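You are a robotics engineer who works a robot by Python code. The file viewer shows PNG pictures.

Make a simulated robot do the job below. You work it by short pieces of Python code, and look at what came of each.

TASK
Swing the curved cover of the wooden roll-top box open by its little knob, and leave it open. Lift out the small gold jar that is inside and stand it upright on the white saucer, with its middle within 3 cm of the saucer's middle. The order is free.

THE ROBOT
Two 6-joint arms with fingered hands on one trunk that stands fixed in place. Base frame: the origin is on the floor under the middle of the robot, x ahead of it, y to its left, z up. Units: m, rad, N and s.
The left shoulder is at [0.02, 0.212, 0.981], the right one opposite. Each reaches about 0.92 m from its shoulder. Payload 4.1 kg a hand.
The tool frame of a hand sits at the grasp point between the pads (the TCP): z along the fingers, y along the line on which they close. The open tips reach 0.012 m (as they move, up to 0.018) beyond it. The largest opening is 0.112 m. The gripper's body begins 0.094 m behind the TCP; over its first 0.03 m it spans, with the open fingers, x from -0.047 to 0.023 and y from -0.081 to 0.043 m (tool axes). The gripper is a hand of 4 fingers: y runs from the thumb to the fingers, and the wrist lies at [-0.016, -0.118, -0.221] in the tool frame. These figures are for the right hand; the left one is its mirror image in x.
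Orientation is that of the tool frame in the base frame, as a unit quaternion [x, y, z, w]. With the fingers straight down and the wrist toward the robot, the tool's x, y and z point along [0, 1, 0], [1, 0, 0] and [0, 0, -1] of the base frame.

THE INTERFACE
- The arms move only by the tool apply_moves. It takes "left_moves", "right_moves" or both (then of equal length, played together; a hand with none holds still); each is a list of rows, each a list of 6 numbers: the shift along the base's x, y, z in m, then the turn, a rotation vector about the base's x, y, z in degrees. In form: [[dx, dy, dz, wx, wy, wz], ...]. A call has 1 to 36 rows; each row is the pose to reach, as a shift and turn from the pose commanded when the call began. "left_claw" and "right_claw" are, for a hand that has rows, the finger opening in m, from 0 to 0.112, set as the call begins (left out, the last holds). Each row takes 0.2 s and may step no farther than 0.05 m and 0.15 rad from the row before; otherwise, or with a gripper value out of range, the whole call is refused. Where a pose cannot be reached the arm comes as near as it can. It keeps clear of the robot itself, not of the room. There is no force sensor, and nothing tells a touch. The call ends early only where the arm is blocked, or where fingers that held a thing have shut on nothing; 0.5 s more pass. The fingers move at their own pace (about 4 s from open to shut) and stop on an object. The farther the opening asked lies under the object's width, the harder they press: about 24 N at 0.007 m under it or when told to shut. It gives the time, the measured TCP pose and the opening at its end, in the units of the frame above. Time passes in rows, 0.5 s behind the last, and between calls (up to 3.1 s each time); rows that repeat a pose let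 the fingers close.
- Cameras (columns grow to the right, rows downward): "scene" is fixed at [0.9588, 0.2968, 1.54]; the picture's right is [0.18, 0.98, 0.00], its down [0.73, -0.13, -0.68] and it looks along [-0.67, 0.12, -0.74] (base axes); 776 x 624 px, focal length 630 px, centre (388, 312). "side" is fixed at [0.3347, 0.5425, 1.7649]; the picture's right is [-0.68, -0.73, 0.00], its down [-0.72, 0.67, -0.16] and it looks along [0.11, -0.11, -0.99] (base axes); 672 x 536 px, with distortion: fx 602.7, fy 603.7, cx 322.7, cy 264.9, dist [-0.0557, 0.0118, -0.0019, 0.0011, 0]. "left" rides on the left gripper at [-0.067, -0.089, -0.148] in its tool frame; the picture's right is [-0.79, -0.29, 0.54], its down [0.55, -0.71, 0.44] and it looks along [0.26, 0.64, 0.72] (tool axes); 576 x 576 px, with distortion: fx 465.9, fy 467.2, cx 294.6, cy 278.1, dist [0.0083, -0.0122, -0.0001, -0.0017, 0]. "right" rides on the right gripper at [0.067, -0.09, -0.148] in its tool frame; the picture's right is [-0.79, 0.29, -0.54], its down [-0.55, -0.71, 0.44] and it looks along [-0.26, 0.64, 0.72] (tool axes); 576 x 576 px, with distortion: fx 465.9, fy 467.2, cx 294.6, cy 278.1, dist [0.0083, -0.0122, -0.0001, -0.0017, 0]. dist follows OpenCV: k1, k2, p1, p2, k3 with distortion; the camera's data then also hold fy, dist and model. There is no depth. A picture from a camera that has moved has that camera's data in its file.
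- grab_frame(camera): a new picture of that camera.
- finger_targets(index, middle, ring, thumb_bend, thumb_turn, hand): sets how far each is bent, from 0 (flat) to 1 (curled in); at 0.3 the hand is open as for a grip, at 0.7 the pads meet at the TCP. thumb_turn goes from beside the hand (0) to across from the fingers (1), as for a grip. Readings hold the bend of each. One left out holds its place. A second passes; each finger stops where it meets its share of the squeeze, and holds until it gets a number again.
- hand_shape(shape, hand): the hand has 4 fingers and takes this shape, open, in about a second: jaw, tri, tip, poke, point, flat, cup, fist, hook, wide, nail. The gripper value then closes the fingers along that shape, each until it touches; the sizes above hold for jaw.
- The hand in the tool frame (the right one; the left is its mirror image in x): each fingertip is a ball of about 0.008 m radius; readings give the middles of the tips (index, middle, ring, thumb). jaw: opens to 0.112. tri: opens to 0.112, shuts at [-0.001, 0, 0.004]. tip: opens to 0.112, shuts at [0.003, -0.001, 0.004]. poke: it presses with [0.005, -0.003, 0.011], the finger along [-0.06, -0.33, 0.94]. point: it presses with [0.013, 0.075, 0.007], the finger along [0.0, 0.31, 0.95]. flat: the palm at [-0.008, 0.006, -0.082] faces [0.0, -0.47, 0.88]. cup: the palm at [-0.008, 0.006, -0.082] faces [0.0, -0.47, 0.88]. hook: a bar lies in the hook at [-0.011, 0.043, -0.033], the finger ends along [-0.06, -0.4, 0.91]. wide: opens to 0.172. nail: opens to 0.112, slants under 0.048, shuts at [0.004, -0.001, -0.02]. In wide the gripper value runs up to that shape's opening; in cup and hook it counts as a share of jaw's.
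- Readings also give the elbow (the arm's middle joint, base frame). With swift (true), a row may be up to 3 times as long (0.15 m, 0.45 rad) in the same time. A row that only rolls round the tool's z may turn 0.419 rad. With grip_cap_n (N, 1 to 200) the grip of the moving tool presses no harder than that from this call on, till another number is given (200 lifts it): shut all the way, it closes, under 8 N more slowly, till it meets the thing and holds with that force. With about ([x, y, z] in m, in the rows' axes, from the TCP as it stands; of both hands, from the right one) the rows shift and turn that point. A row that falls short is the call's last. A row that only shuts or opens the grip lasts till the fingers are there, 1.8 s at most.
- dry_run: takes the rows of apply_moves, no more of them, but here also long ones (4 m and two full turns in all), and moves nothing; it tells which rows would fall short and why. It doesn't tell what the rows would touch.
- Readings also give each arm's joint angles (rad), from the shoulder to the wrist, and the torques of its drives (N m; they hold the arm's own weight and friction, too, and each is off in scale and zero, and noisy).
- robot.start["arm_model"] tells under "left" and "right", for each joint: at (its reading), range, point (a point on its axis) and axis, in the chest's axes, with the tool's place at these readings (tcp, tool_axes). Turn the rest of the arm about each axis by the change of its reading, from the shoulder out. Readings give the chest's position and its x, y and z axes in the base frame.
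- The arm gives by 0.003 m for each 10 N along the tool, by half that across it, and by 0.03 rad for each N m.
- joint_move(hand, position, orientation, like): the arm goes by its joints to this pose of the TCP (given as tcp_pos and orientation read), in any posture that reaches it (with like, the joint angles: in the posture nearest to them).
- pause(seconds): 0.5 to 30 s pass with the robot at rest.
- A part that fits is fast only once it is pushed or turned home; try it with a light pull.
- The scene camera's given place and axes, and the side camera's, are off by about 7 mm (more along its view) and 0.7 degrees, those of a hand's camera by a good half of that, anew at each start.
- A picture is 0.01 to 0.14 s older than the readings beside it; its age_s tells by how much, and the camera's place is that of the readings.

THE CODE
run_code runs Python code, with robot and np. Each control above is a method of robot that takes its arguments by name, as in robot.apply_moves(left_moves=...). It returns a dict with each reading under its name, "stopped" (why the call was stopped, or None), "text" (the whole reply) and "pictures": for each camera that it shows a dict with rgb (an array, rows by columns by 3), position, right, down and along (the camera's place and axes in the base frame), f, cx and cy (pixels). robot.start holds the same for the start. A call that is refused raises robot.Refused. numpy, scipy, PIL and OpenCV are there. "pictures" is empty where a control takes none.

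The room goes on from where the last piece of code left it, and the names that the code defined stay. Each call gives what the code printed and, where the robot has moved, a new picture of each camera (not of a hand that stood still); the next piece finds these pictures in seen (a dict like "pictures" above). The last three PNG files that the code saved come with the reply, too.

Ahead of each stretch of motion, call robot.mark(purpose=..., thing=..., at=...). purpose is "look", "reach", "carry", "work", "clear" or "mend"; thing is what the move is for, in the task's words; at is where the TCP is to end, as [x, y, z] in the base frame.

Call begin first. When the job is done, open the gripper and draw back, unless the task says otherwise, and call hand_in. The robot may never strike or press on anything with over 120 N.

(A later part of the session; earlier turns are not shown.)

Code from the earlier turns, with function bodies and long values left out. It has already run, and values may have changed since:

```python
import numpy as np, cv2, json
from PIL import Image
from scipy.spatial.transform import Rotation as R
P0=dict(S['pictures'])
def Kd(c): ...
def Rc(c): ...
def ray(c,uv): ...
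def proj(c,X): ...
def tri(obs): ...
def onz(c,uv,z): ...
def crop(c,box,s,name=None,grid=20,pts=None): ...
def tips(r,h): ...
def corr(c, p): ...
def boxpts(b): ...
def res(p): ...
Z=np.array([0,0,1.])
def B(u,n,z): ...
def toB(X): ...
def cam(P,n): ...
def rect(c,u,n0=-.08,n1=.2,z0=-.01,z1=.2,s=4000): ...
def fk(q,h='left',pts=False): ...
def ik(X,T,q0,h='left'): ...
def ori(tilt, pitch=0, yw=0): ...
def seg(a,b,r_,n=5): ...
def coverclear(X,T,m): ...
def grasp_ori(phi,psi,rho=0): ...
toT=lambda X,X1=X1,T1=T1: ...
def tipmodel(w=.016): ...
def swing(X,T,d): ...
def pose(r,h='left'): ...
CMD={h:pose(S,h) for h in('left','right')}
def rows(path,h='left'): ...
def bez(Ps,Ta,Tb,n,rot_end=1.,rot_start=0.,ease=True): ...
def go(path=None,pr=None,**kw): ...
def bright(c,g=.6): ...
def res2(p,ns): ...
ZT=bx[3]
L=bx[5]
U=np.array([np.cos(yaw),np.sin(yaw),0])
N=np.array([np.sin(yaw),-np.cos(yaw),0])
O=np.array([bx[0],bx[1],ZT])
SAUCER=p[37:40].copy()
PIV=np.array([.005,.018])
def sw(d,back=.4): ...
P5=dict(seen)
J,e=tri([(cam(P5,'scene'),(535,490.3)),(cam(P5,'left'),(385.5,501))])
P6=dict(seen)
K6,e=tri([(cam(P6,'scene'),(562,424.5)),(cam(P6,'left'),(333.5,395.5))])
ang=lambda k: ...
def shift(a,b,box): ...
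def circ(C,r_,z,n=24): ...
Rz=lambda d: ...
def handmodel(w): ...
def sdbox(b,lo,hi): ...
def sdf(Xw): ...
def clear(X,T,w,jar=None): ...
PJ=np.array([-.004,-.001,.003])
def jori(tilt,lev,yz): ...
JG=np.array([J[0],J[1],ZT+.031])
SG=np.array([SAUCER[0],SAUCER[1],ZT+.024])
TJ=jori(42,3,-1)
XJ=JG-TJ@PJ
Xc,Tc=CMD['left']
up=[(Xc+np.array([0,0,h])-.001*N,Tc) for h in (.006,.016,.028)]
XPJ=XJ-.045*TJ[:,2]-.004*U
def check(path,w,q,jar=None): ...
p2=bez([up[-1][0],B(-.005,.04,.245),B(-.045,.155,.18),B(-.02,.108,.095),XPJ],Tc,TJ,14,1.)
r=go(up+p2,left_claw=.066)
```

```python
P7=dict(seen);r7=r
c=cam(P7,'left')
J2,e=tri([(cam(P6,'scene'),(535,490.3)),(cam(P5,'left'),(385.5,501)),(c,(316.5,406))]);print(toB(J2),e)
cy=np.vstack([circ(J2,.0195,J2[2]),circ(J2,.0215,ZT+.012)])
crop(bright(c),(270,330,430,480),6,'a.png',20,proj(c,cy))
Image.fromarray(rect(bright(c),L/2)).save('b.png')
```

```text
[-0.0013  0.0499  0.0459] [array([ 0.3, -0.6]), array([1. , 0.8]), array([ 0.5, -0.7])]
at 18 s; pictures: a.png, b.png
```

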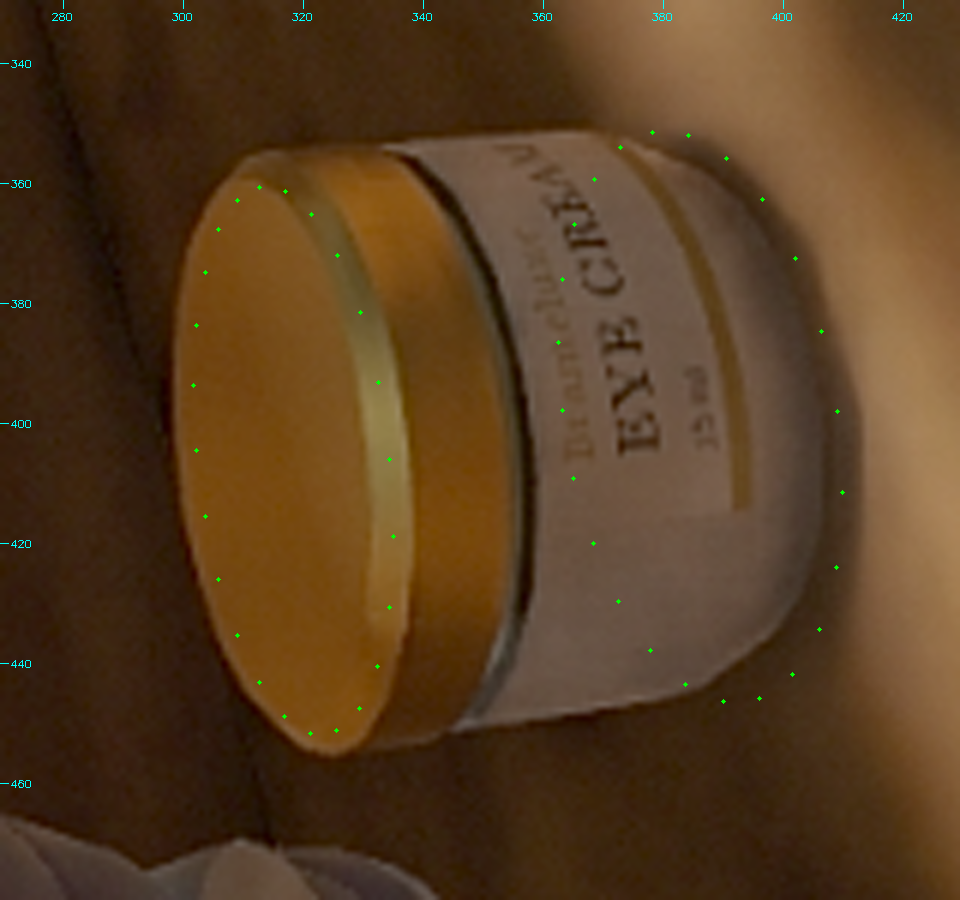

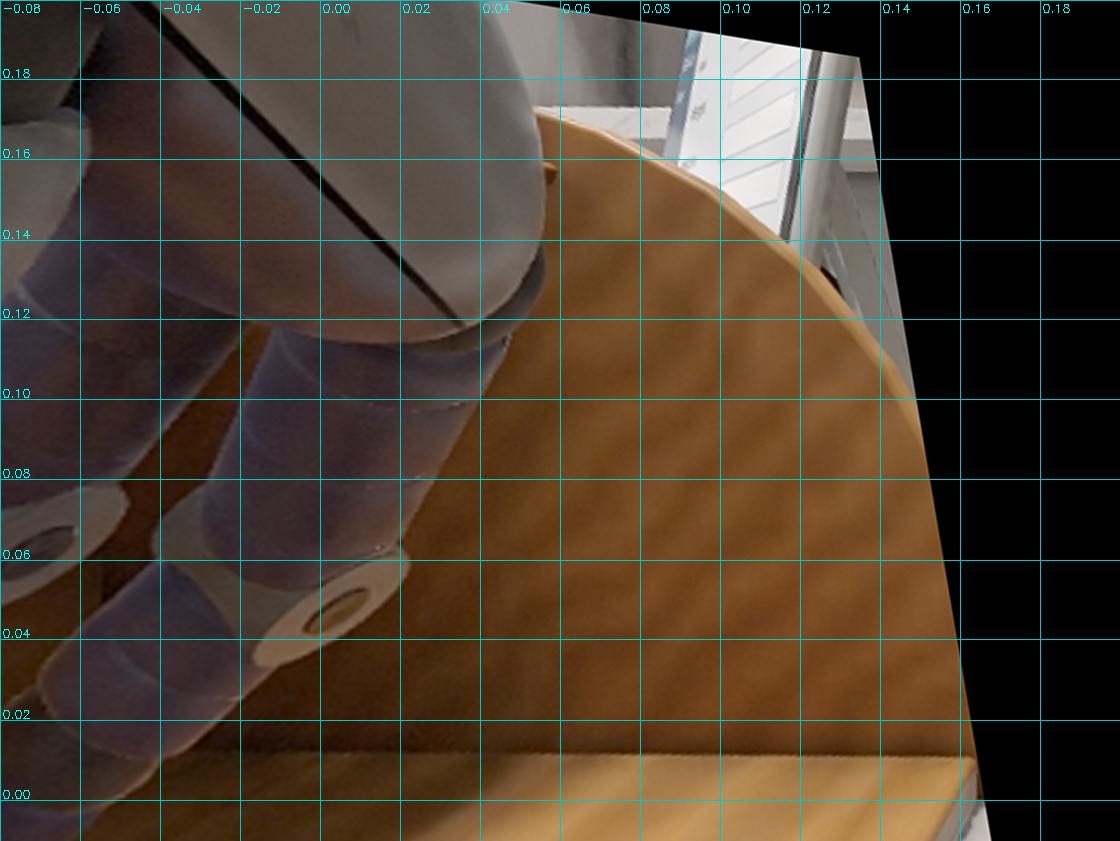

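```python
PJ=np.array([-.0042,-.0017,.003]);JG=B(-.0012,.050,.031)
XJ=JG-TJ@PJ
r=go(bez([CMD['left'][0],XJ-.02*TJ[:,2],XJ],TJ,TJ,5),left_claw=.058)
print(toB(tips(r,'left')))
```

```text
stopped: None
time_s: 20.0
left_tcp_pos: [0.624, 0.5522, 0.7812]
left_orientation: [0.338, 0.87, 0.157, -0.323]
left_width: 0.0568
left_shape: tip
left_bend: [0.5, 0.91, 0.94, 0.5, 1.0]
left_fingertips: [[-0.0091, 0.0354, 0.0046], [0.0107, -0.0159, -0.0346], [0.0267, -0.0218, -0.0448], [-0.0004, -0.0381, 0.0029]]
left_joint angles: [0.246, 1.136, 0.0, 1.112, -1.56, 1.189, 1.251]
left_joint torques: [-5.76, -30.6, 0.69, -4.87, -0.99, 0.77, 0.08]
left_elbow: [0.3628, 0.335, 1.0685]
left joints allow a turn about the tool's z of: [1.047, -0.524]
box [-0.0002  0.0483  0.0339] err [-0.0005 -0.0006 -0.0023] [ 0.1161 -0.1179 -0.234 ]
[[ 0.0355  0.0528  0.0263]
 [-0.0183  0.0631  0.0658]
 [-0.025   0.0579  0.0837]
 [-0.0381  0.0458  0.0294]]
at 20 s; pictures: scene, left, side
```

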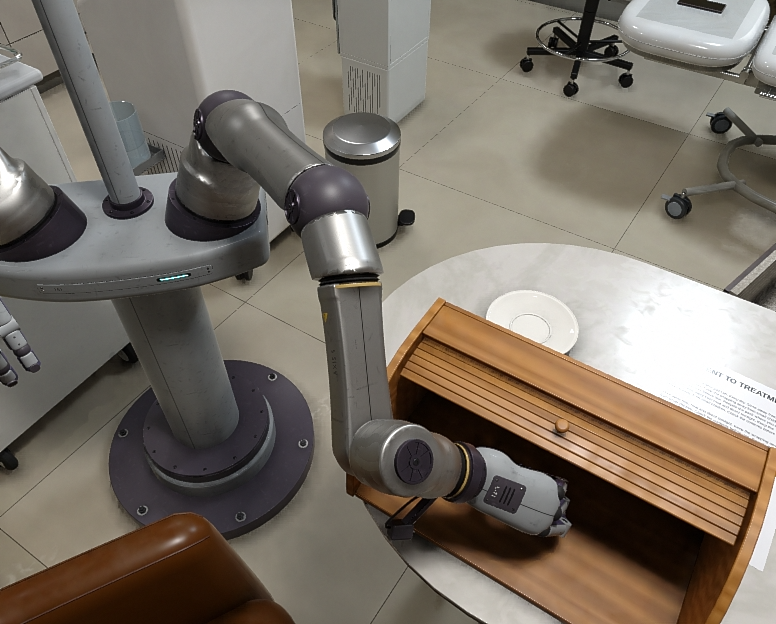

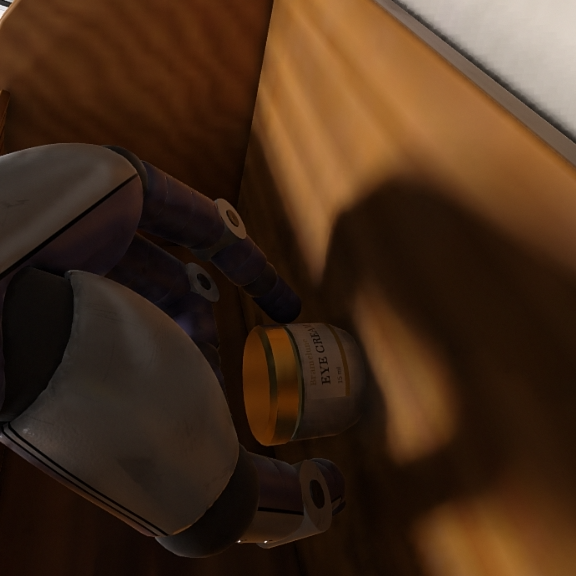

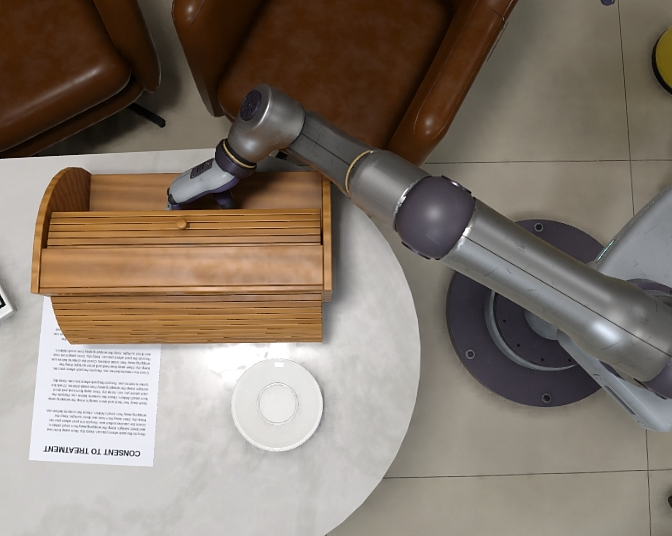

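```python
P8=dict(seen);r8=r
r=go([CMD['left']],left_claw=0.0,grip_cap_n=10)
print(toB(tips(r,'left')))
f=robot.grab_frame(camera='left')['pictures'];c=cam(f,'left')
crop(bright(c),(200,270,400,520),4,'a.png',20,proj(c,tips(r,'left')[[0,3]]))
```

```text
stopped: None
time_s: 21.7
left_tcp_pos: [0.6241, 0.5522, 0.7814]
left_orientation: [0.337, 0.871, 0.156, -0.322]
left_width: 0.0343
left_shape: tip
left_bend: [0.58, 0.96, 0.98, 0.58, 1.0]
left_fingertips: [[-0.0082, 0.0239, 0.0051], [0.0105, -0.0186, -0.0441], [0.0272, -0.0229, -0.0555], [0.0012, -0.0282, 0.0032]]
left_joint angles: [0.246, 1.134, 0.0, 1.112, -1.56, 1.187, 1.251]
left_joint torques: [-5.81, -30.2, 0.63, -5.05, -0.88, 0.99, 0.02]
left_elbow: [0.3628, 0.335, 1.0685]
left joints allow a turn about the tool's z of: [1.047, -0.524]
box [-0.0002  0.0484  0.0341] err [-0.0004 -0.0005 -0.0021] [-0.0029 -0.2339 -0.0764]
[[ 0.0241  0.0515  0.0261]
 [-0.0213  0.0696  0.0728]
 [-0.0266  0.0646  0.0922]
 [-0.0282  0.0448  0.0309]]
at 22 s; pictures: scene, left, side, a.png
```

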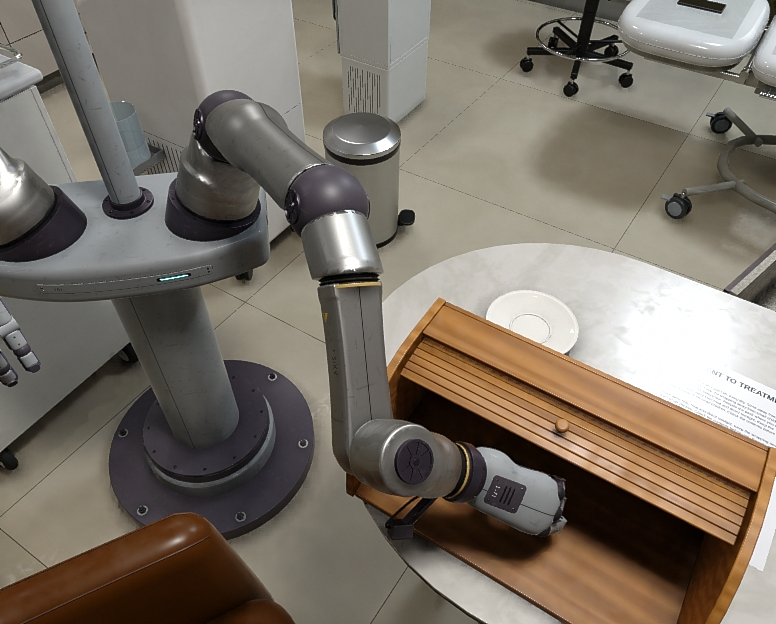

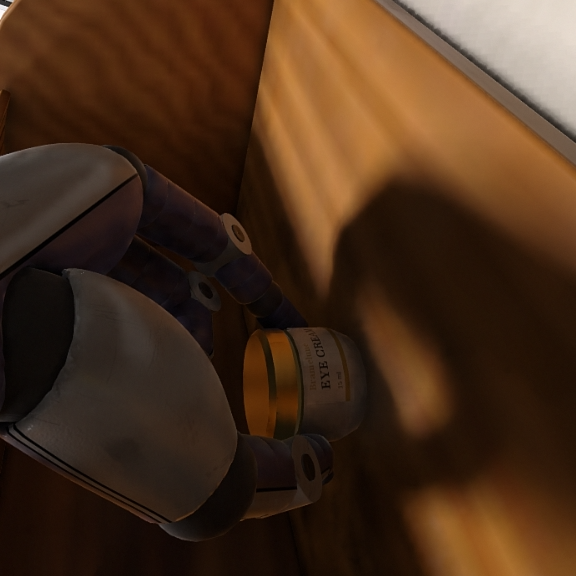

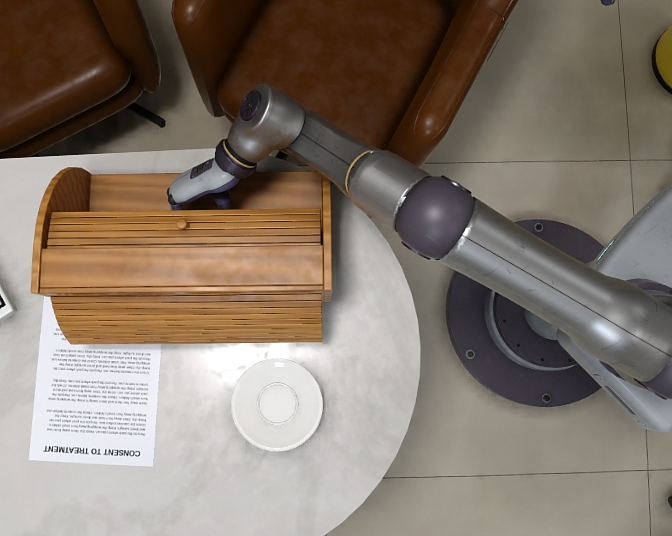

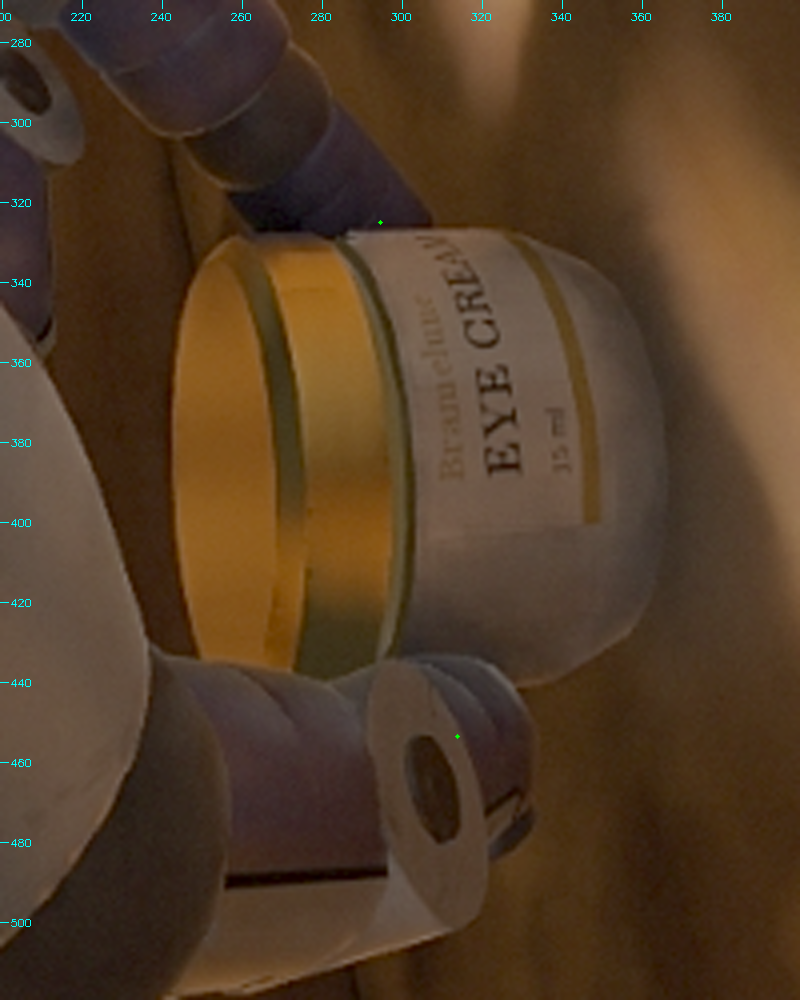

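```python
P9=dict(seen);r9=r
X9,T9=pose(r)
JB=toT(B(-.0025,.05,.012),X9,T9)  # jar's bottom centre in the tool frame
JM=toT(B(-.0025,.05,.0295),X9,T9)
XL=B(-.012,.088,.082)
lift=bez([XJ,XJ+.018*Z+.004*N,XL],TJ,TJ,6)
TS=jori(42,3,-18)
XS=SAUCER-.002*N;XS=np.array([XS[0],XS[1],ZT+.005])-TS@JB
XA=XS+.03*Z
carry=bez([XL,B(-.04,.17,.19),B(-.05,.14,.30),B(-.09,-.12,.30),B(-.125,-.26,.27),XA+.08*Z-.008*N,XA],TJ,TS,26,.8,.15)
q=check(lift+carry+[(XS,TS)],.036,np.array(r['left_joint angles']),JM)
print(robot.dry_run(left_moves=rows(lift+carry+[(XS,TS)]))['text'])
print(np.linalg.norm(np.diff([x for x,_ in carry],axis=0),axis=1).round(3))
```

```text
[-0.     0.051  0.042] [ 0.24  1.13  0.    1.09 -1.54  1.2   1.23] 0.0 jar -2 palm 12 cam 77 -2
[-0.002  0.057  0.052] [ 0.22  1.13  0.    1.08 -1.52  1.21  1.2 ] 0.0 jar 7 palm 14 cam 87 7
[-0.004  0.065  0.062] [ 0.2   1.13  0.    1.05 -1.5   1.23  1.18] 0.0 ring 17 palm 22 cam 97 17
[-0.007  0.075  0.071] [ 0.18  1.14  0.    1.02 -1.48  1.25  1.15] 0.0 ring 18 palm 33 cam 105 26
[-0.01   0.083  0.078] [ 0.16  1.14  0.    0.99 -1.47  1.26  1.13] 0.0 ring 20 palm 43 cam 111 33
[-0.012  0.088  0.082] [ 0.15  1.15  0.    0.97 -1.46  1.27  1.12] 0.0 ring 22 palm 49 cam 115 37
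[-0.014  0.094  0.09 ] [ 0.14  1.15  0.    0.94 -1.44  1.29  1.09] 0.0 ring 25 palm 57 cam 121 46
[-0.017  0.101  0.102] [ 0.12  1.15  0.    0.91 -1.43  1.31  1.06] 0.0 ring 32 palm 69 cam 129 41
[-0.02   0.109  0.116] [ 0.1   1.16  0.    0.86 -1.41  1.33  1.02] 0.0 jar 37 palm 83 cam 140 37
[-0.024  0.116  0.135] [ 0.08  1.15  0.    0.82 -1.39  1.36  0.98] 0.0 jar 34 palm 99 cam 153 34
[-0.029  0.12   0.156] [ 0.06  1.14  0.    0.8  -1.37  1.39  0.94] 0.0 jar 34 palm 117 cam 165 34
[-0.035  0.118  0.18 ] [ 0.04  1.08  0.    0.85 -1.37  1.4   0.94] 0.0 jar 36 palm 131 cam 175 36
[-0.042  0.107  0.203] [ 0.03  0.98  0.    0.99 -1.38  1.38  0.97] 0.0 jar 39 palm 140 cam 178 39
[-0.049  0.089  0.223] [ 0.03  0.87  0.    1.14 -1.39  1.36  1.  ] 0.0 jar 43 palm 145 cam 176 43
[-0.056  0.064  0.239] [ 0.05  0.76  0.    1.29 -1.42  1.32  1.04] 0.0 jar 50 palm 141 cam 170 50
[-0.063  0.036  0.25 ] [ 0.07  0.66  0.    1.44 -1.45  1.28  1.07] 0.0 jar 50 palm 138 cam 161 50
[-0.069  0.006  0.257] [ 0.1   0.56  0.    1.58 -1.48  1.23  1.1 ] 0.0 jar 48 palm 135 cam 151 48
[-0.076 -0.025  0.261] [ 0.14  0.47  0.    1.7  -1.53  1.18  1.12] 0.0 jar 51 palm 135 cam 141 51
[-0.083 -0.057  0.261] [ 0.19  0.39  0.    1.82 -1.59  1.12  1.15] 0.0 jar 52 palm 129 cam 131 52
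[-0.089 -0.089  0.258] [ 0.26  0.32  0.    1.92 -1.65  1.05  1.18] 0.0 jar 52 palm 125 cam 121 52
[-0.096 -0.12   0.252] [ 0.33  0.26  0.    2.02 -1.73  0.98  1.22] 0.0 jar 61 palm 119 cam 113 61
[-0.102 -0.15   0.242] [ 0.42  0.21  0.    2.1  -1.84  0.91  1.27] 0.0 jar 75 palm 109 cam 105 75
[-0.107 -0.177  0.228] [ 0.52  0.17  0.    2.17 -1.97  0.84  1.34] 0.0 idx2 88 palm 101 cam 93 92
[-0.112 -0.2    0.209] [ 0.62  0.16  0.    2.22 -2.13  0.78  1.44] 0.0 cam 78 palm 94 cam 78 102
[-0.116 -0.218  0.188] [ 0.72  0.17  0.    2.26 -2.3   0.75  1.55] 0.0 cam 67 palm 89 cam 67 102
[-0.119 -0.23   0.164] [ 0.79  0.2   0.    2.28 -2.43  0.75  1.65] 0.0 cam 58 palm 85 cam 58 98
[-0.121 -0.236  0.14 ] [ 0.83  0.25  0.    2.3  -2.52  0.78  1.73] 0.0 cam 51 palm 82 cam 51 93
[-0.121 -0.239  0.118] [ 0.86  0.3   0.    2.3  -2.59  0.82  1.79] 0.0 cam 49 palm 70 cam 49 86
[-0.122 -0.239  0.098] [ 0.88  0.34  0.    2.3  -2.64  0.86  1.84] 0.0 cam 49 palm 57 cam 49 67
[-0.122 -0.239  0.081] [ 0.89  0.39  0.    2.3  -2.67  0.9   1.87] 0.0 cam 45 palm 46 cam 45 50
[-0.122 -0.237  0.067] [ 0.9   0.43  0.    2.3  -2.69  0.93  1.89] 0.0 jar 36 palm 37 cam 40 36
[-0.122 -0.236  0.057] [ 0.9   0.45  0.    2.3  -2.7   0.95  1.91] 0.0 jar 25 palm 31 cam 38 25
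[-0.122 -0.236  0.027] [ 0.92  0.54  0.    2.28 -2.74  1.01  1.95] 0.0 jar -5 palm 17 cam 36 -5
every row is in reach
left fingertips at the last pose, as now bent (base frame): [[0.354, 0.665, 0.766], [0.324, 0.626, 0.813], [0.317, 0.627, 0.832], [0.306, 0.643, 0.771]]
[0.014 0.017 0.02  0.022 0.025 0.027 0.028 0.03  0.031 0.032 0.032 0.033 0.033 0.032 0.032 0.031 0.03  0.028 0.027 0.025 0.022 0.02  0.017 0.014 0.01 ]
at 22 s; pictures: scene, side
```

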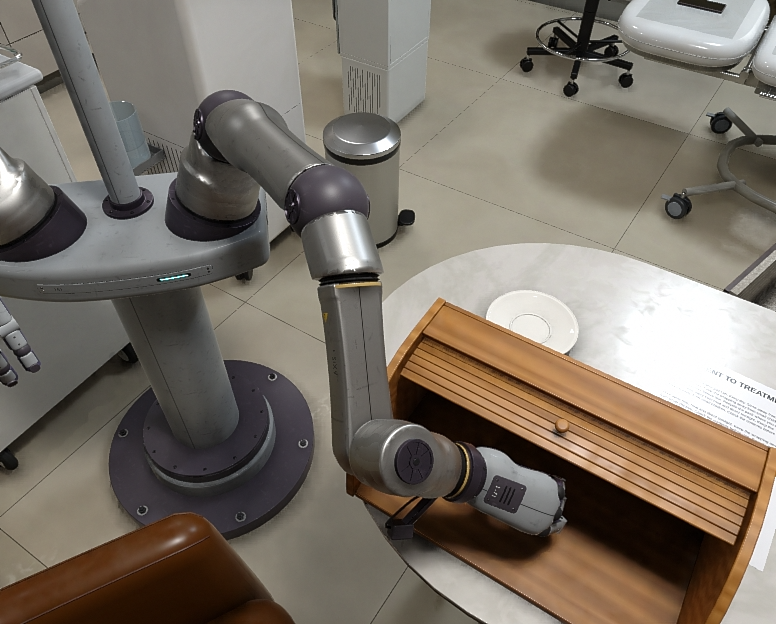

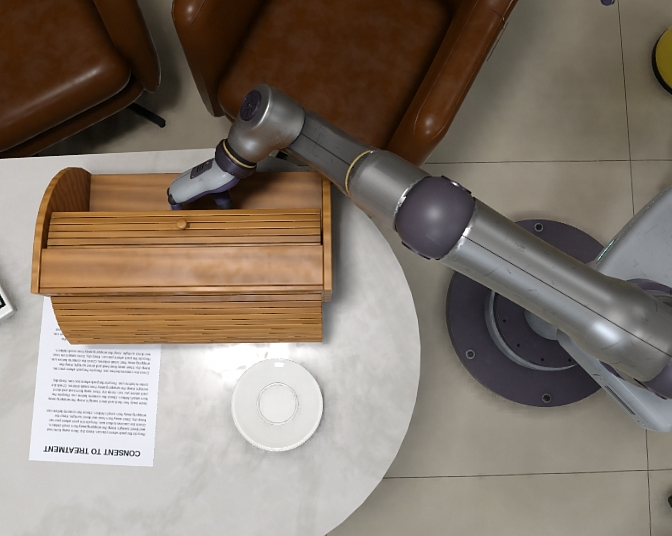

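```python
robot.mark(purpose='carry',thing='small gold jar, to the white saucer',at=XS.round(4).tolist())
lift=bez([XJ,XJ+.017*Z+.007*N,XL],TJ,TJ,6)
r=go(lift)
```

```text
stopped: None
time_s: 23.3
left_tcp_pos: [0.6442, 0.5162, 0.8292]
left_orientation: [0.337, 0.871, 0.156, -0.322]
left_width: 0.0349
left_shape: tip
left_bend: [0.58, 1.0, 1.0, 0.57, 1.0]
left_fingertips: [[-0.0082, 0.0239, 0.0051], [0.0105, -0.0205, -0.054], [0.0277, -0.0242, -0.0628], [0.0011, -0.0278, 0.0031]]
left_joint angles: [0.154, 1.141, 0.0, 0.986, -1.464, 1.271, 1.129]
left_joint torques: [-6.12, -29.99, 0.7, -5.62, -1.03, 0.94, -0.02]
left_elbow: [0.3698, 0.3054, 1.0795]
left joints allow a turn about the tool's z of: [0.873, -0.349]
box [-0.0132  0.0875  0.0819] err [-0.0012 -0.0005 -0.0001] [-0.0029 -0.2339 -0.0764]
at 23 s; pictures: scene, left, side
```

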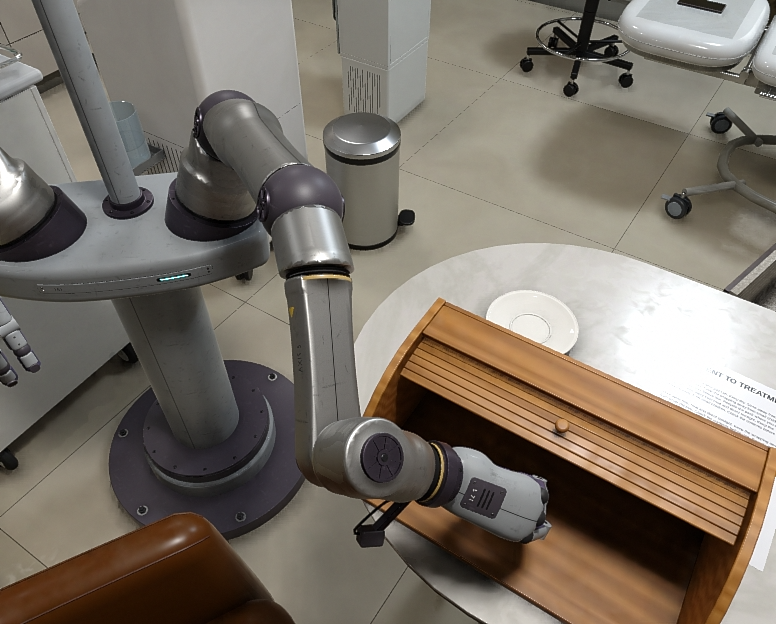

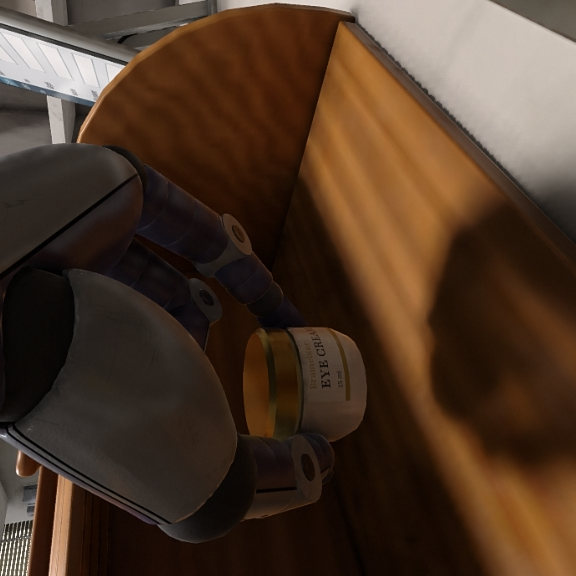

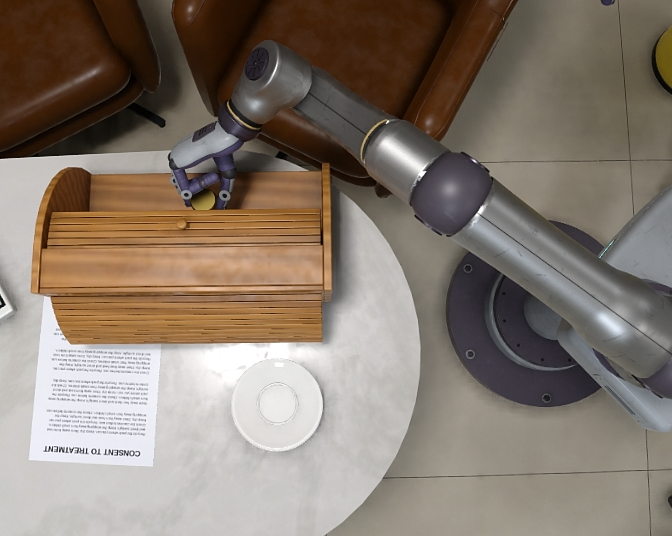

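```python
r=go(carry)
```

```text
stopped: None
time_s: 28.9
left_tcp_pos: [0.3312, 0.6535, 0.8025]
left_orientation: [0.46, 0.812, 0.201, -0.298]
left_width: 0.0341
left_shape: tip
left_bend: [0.58, 1.0, 1.0, 0.57, 1.0]
left_fingertips: [[-0.0082, 0.0239, 0.0051], [0.0109, -0.0201, -0.0556], [0.0277, -0.0242, -0.0628], [0.0004, -0.0279, 0.0024]]
left_joint angles: [0.901, 0.457, 0.0, 2.299, -2.695, 0.953, 1.911]
left_joint torques: [-2.04, -21.99, 0.67, -2.86, -0.29, 1.87, 0.08]
left_elbow: [0.1396, 0.4672, 1.2263]
left joints allow a turn about the tool's z of: [0.698, -1.396]
box [-0.1229 -0.2362  0.0552] err [-0.0011  0.0002 -0.0019] [0.045  0.005  0.2232]
at 29 s; pictures: scene, left, side
```

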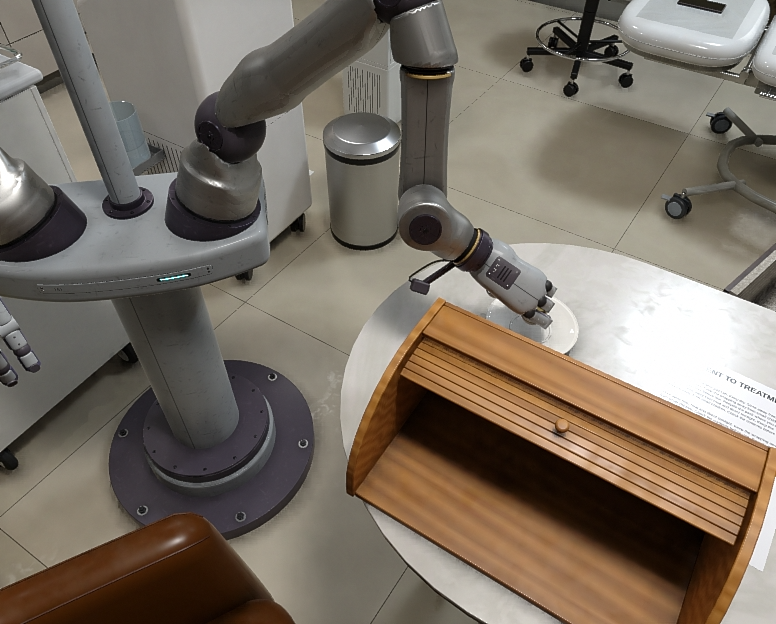

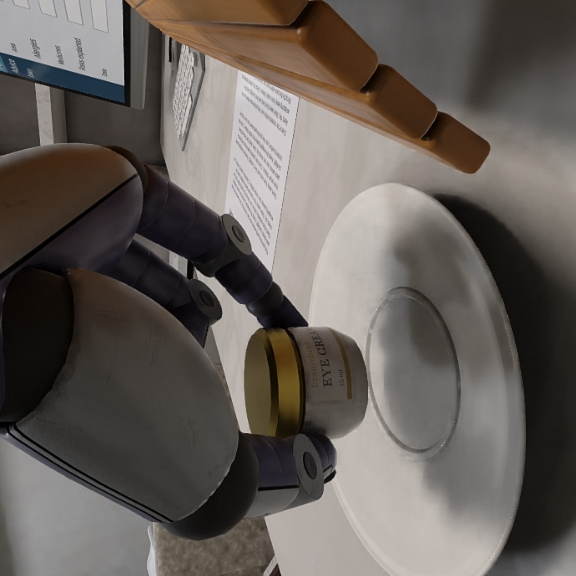

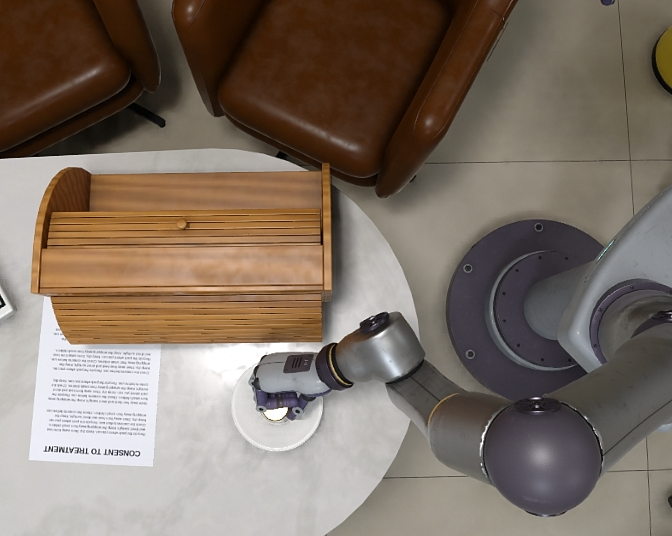

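```python
P10=dict(seen);r10=r
c=cam(P10,'left');X10,T10=pose(r);jb=X10+T10@JB;print(toB(jb),toB(SAUCER))
cy=np.vstack([circ(SAUCER,.0315,SAUCER[2]),circ(jb,.016,jb[2]),circ(jb,.0195,jb[2]+.035)])
crop(c,(235,270,480,475),5,'a.png',20,proj(c,cy))
c=cam(P0,'left');crop(c,(410,315,490,395),10,'b.png',20,proj(c,circ(SAUCER,.0315,SAUCER[2])))
```

```text
[-0.1256 -0.2354  0.0331] [-0.1245 -0.2336  0.0027]
at 29 s; pictures: a.png, b.png
```

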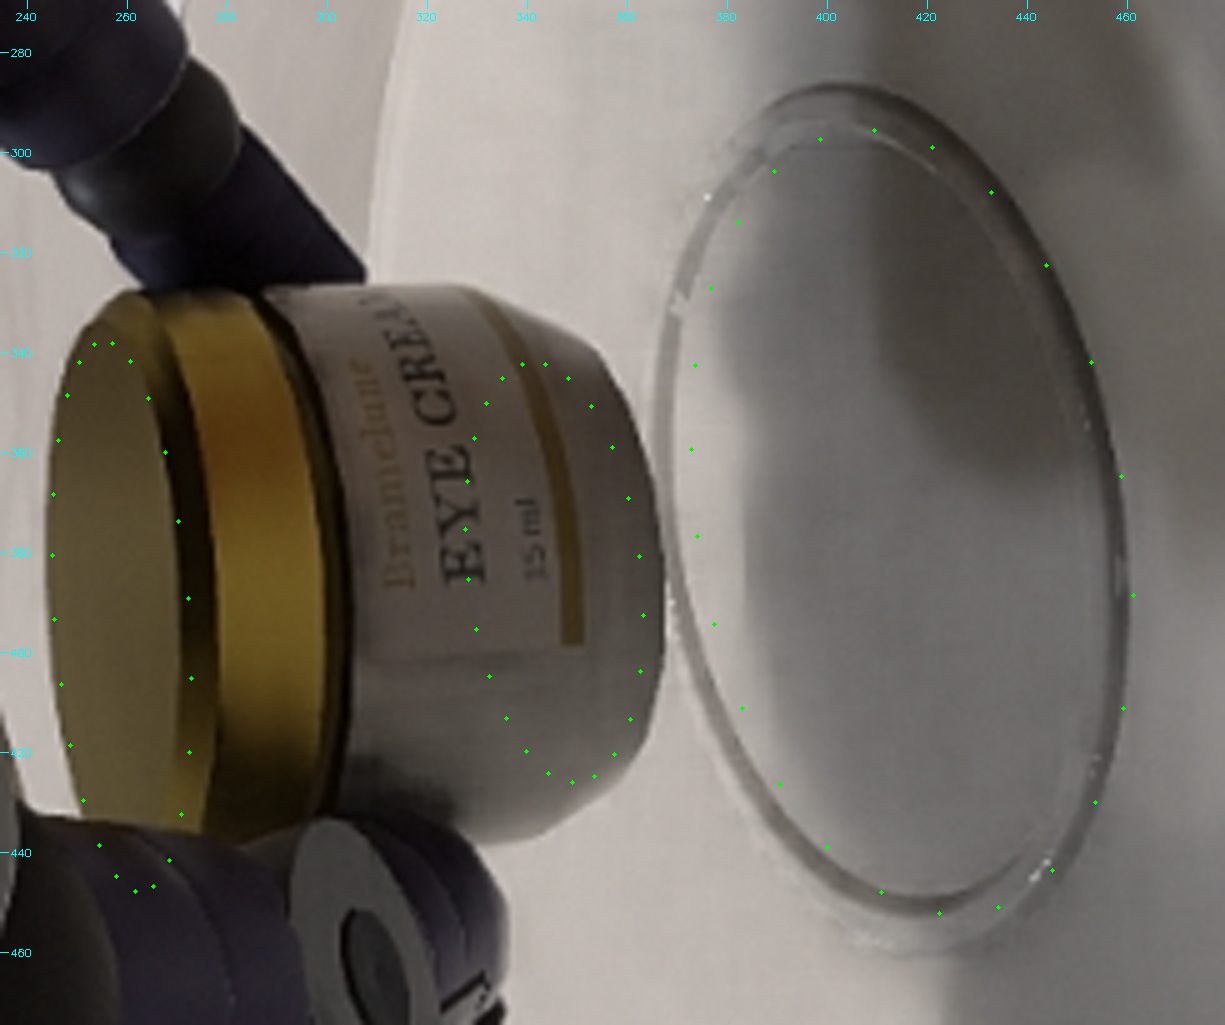

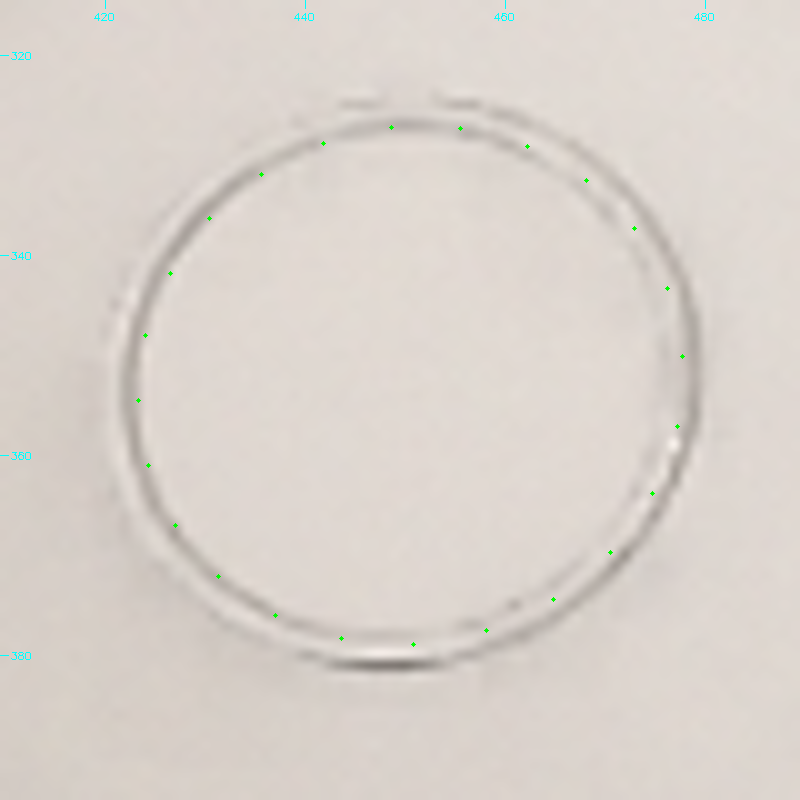

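```python
r=go([(XA-d*Z,TS) for d in (.006,.015,.023,.0275,.0295)])
f=robot.grab_frame(camera='left')['pictures'];c=cam(f,'left')
crop(c,(225,270,450,500),4,'a.png',20)
print(shift(P10['left'],f['left'],(305,340,355,400)))
```

```text
stopped: None
time_s: 30.1
left_tcp_pos: [0.3312, 0.654, 0.7778]
left_orientation: [0.46, 0.812, 0.201, -0.298]
left_width: 0.0341
left_shape: tip
left_bend: [0.58, 1.0, 1.0, 0.57, 1.0]
left_fingertips: [[-0.0082, 0.0239, 0.0051], [0.0109, -0.0201, -0.0556], [0.0277, -0.0242, -0.0628], [0.0004, -0.0279, 0.0024]]
left_joint angles: [0.918, 0.531, 0.0, 2.283, -2.731, 1.004, 1.946]
left_joint torques: [-2.67, -21.65, 0.64, -1.59, -0.28, 1.31, 0.1]
left_elbow: [0.1531, 0.4776, 1.2043]
left joints allow a turn about the tool's z of: [0.698, -1.396]
box [-0.1226 -0.2365  0.0305] err [-0.0007 -0.0002  0.0029] [0.045  0.005  0.2232]
[1.72 0.51]
at 30 s; pictures: scene, left, side, a.png
```

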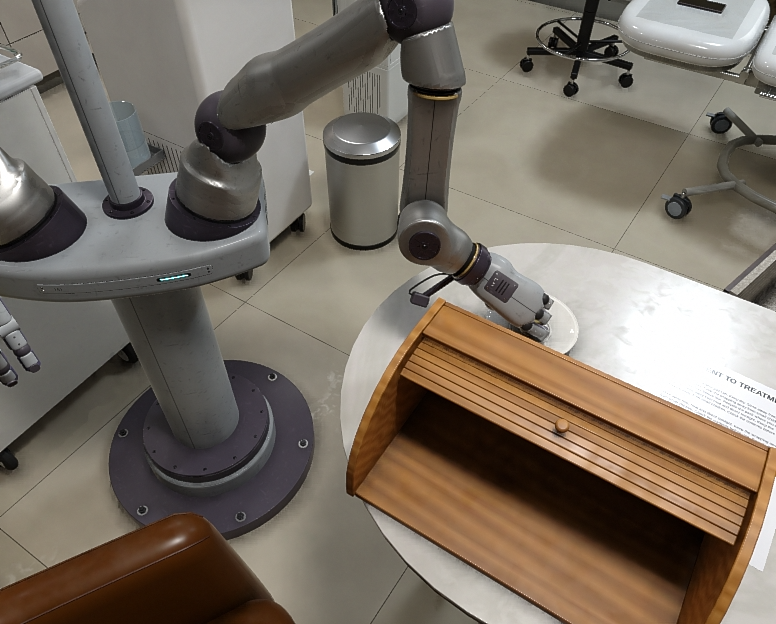

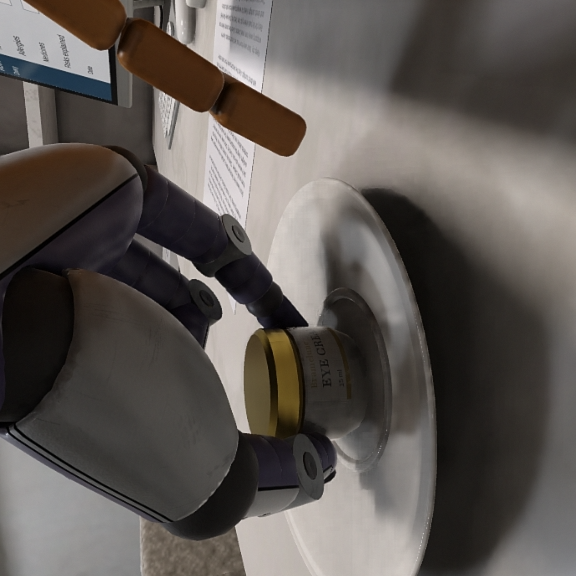

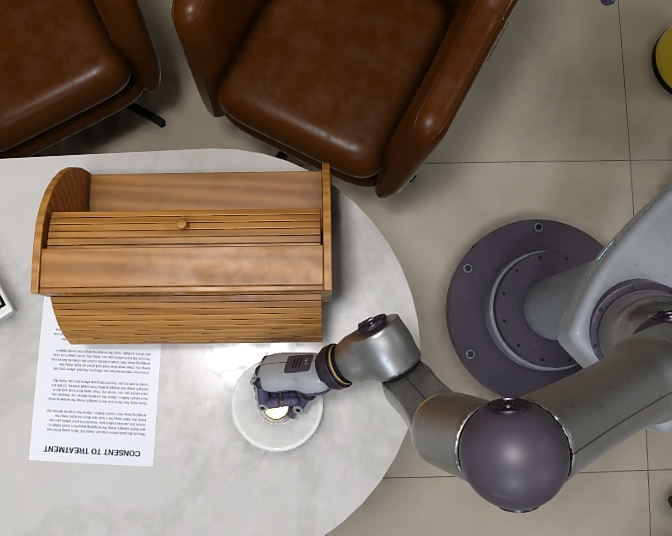

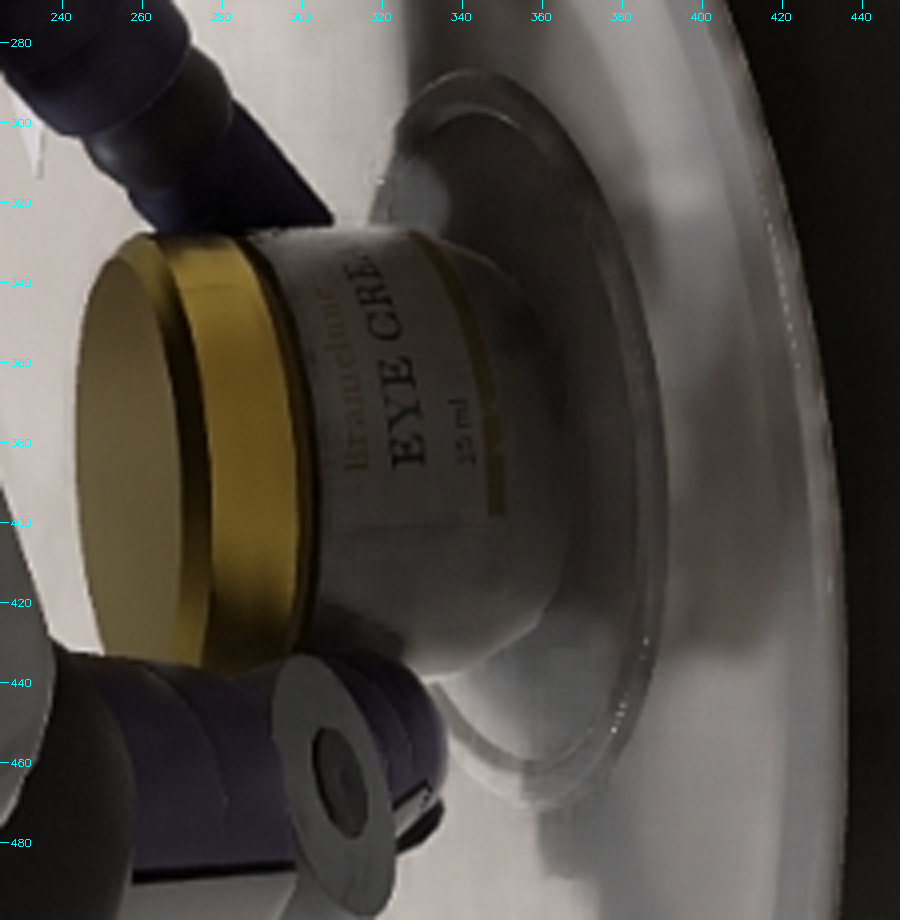

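```python
P11=dict(seen);r11=r
for rr in (r9,r10,r11): print(toB(fk(np.array(rr['left_joint angles']))[0]),toB(pose(rr)[0]))
c=cam(P11,'left');X11,T11=pose(r);jb=X11+T11@JB;print(toB(jb))
crop(bright(c),(290,270,410,490),5,'a.png',20,proj(c,np.vstack([circ(SAUCER,.0315,jb[2]),circ(jb,.017,jb[2])])))
out=bez([CMD['left'][0],CMD['left'][0]+.07*Z,CMD['left'][0]+.15*Z-.04*U-.02*N],TS,TS,9)
check(out,.066,np.array(r['left_joint angles']))
print(robot.dry_run(left_moves=rows(out))['text'])
```

```text
[0.0005 0.0484 0.0364] [-0.0002  0.0484  0.0341]
[-0.1224 -0.2367  0.0562] [-0.1229 -0.2362  0.0552]
[-0.1215 -0.2364  0.0294] [-0.1226 -0.2365  0.0305]
[-0.1253 -0.2357  0.0084]
[-0.122 -0.236  0.037] [ 0.92  0.51  0.    2.29 -2.73  0.99  1.94] 0.0 index 21 palm 21 cam 36 None
[-0.123 -0.237  0.053] [ 0.91  0.46  0.    2.3  -2.71  0.96  1.92] 0.0 palm 29 palm 29 cam 39 None
[-0.126 -0.238  0.072] [ 0.9   0.41  0.    2.32 -2.69  0.92  1.89] 0.0 palm 41 palm 41 cam 46 None
[-0.13  -0.241  0.094] [ 0.89  0.34  0.    2.33 -2.66  0.88  1.86] 0.0 palm 56 palm 56 cam 56 None
[-0.137 -0.244  0.116] [ 0.88  0.28  0.    2.35 -2.63  0.84  1.83] 0.0 cam 63 palm 72 cam 63 None
[-0.144 -0.247  0.137] [ 0.88  0.21  0.    2.37 -2.61  0.8   1.79] 0.0 cam 74 palm 90 cam 74 None
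[-0.151 -0.251  0.155] [ 0.88  0.15  0.    2.39 -2.58  0.77  1.76] 0.0 cam 87 palm 101 cam 87 None
[-0.158 -0.254  0.169] [ 0.88  0.1   0.    2.4  -2.56  0.74  1.73] 0.0 cam 99 palm 109 cam 99 None
[-0.162 -0.256  0.178] [ 0.88  0.07  0.    2.41 -2.55  0.72  1.71] 0.0 cam 107 palm 115 cam 107 None
every row is in reach
left fingertips at the last pose, as now bent (base frame): [[0.312, 0.649, 0.917], [0.284, 0.603, 0.972], [0.276, 0.607, 0.989], [0.265, 0.627, 0.921]]
at 30 s; pictures: scene, side, a.png
```

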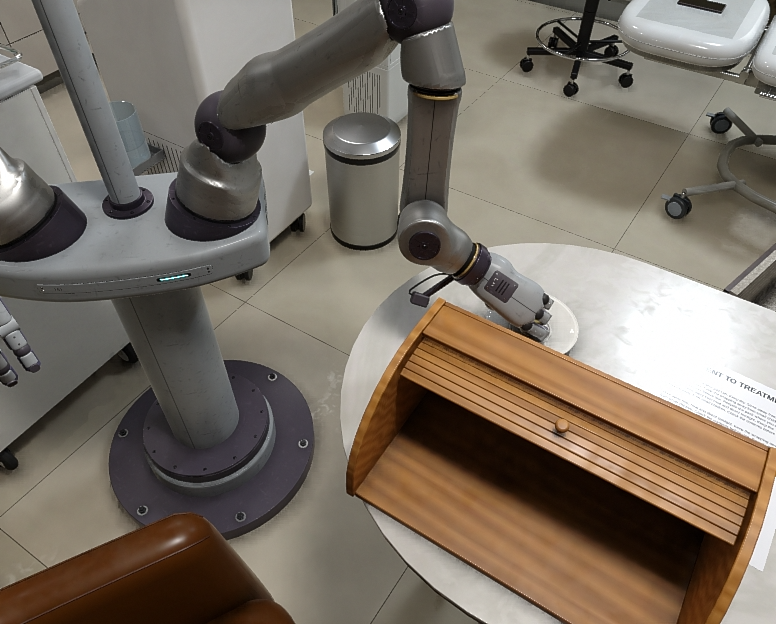

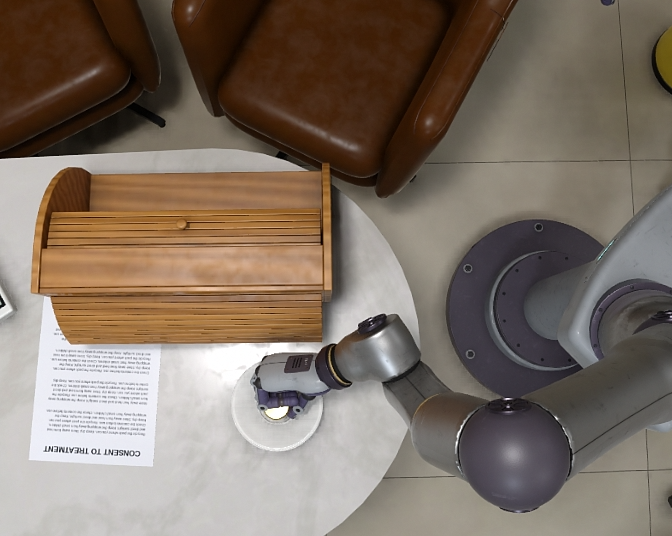

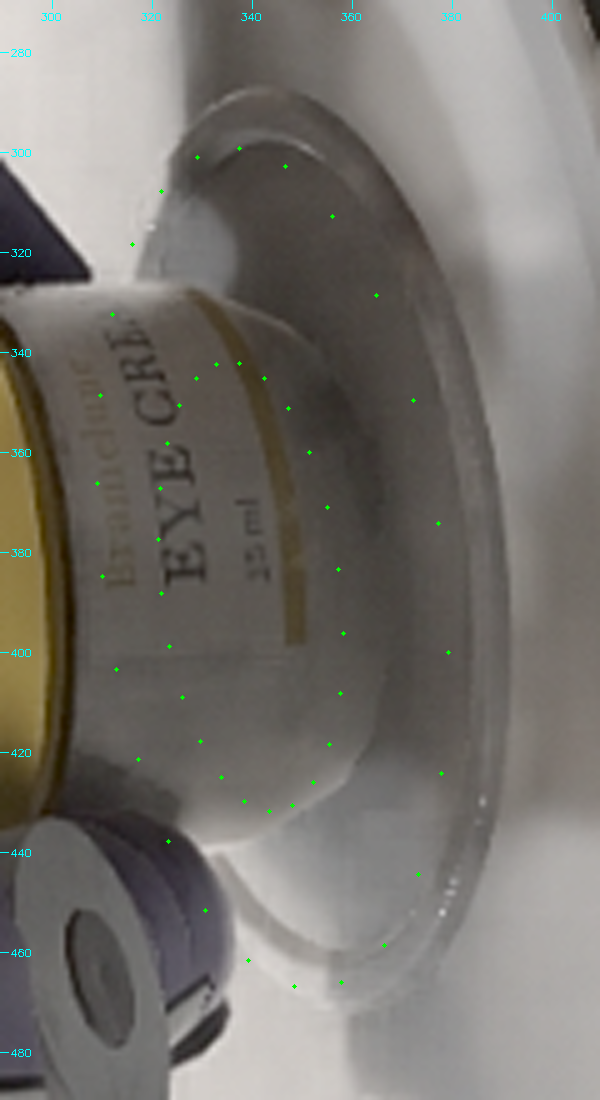

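```python
robot.mark(purpose='clear',thing='small gold jar on the white saucer',at=out[-1][0].round(4).tolist())
r=go([CMD['left']],left_claw=.062)
if r['left_width']>.054: r=go(out)
```

```text
stopped: None
time_s: 31.7
left_tcp_pos: [0.3326, 0.6538, 0.7753]
left_orientation: [0.461, 0.812, 0.2, -0.298]
left_width: 0.0627
left_shape: tip
left_bend: [0.48, 0.91, 0.94, 0.48, 1.0]
left_fingertips: [[-0.0093, 0.0383, 0.0053], [0.0111, -0.0154, -0.0367], [0.028, -0.0211, -0.0458], [0.0003, -0.0405, 0.0026]]
left_joint angles: [0.92, 0.532, 0.0, 2.283, -2.733, 1.004, 1.948]
left_joint torques: [-2.38, -22.58, 0.61, -2.1, -0.23, 1.64, 0.03]
left_elbow: [0.1534, 0.483, 1.2035]
left joints allow a turn about the tool's z of: [0.698, -1.396]
box [-0.1218 -0.2354  0.028 ] err [0.     0.001  0.0004] [-0.082   0.081   0.1643]
stopped: None
time_s: 33.9
left_tcp_pos: [0.2899, 0.6394, 0.9247]
left_orientation: [0.46, 0.812, 0.201, -0.297]
left_width: 0.0627
left_shape: tip
left_bend: [0.48, 0.91, 0.94, 0.48, 1.0]
left_fingertips: [[-0.0101, 0.0378, 0.0048], [0.0112, -0.0156, -0.0348], [0.028, -0.0211, -0.0458], [0.0003, -0.0405, 0.0026]]
left_joint angles: [0.874, 0.072, 0.0, 2.407, -2.536, 0.717, 1.709]
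left_joint torques: [-1.72, -15.96, 0.65, -4.01, -0.08, 1.6, -0.02]
left_elbow: [0.0604, 0.3829, 1.3109]
left joints allow a turn about the tool's z of: [0.524, -1.571]
box [-0.1612 -0.2572  0.1774] err [ 0.0006 -0.0008 -0.0002] [-0.0079 -0.088   0.2002]
at 34 s; pictures: scene, left, side
```

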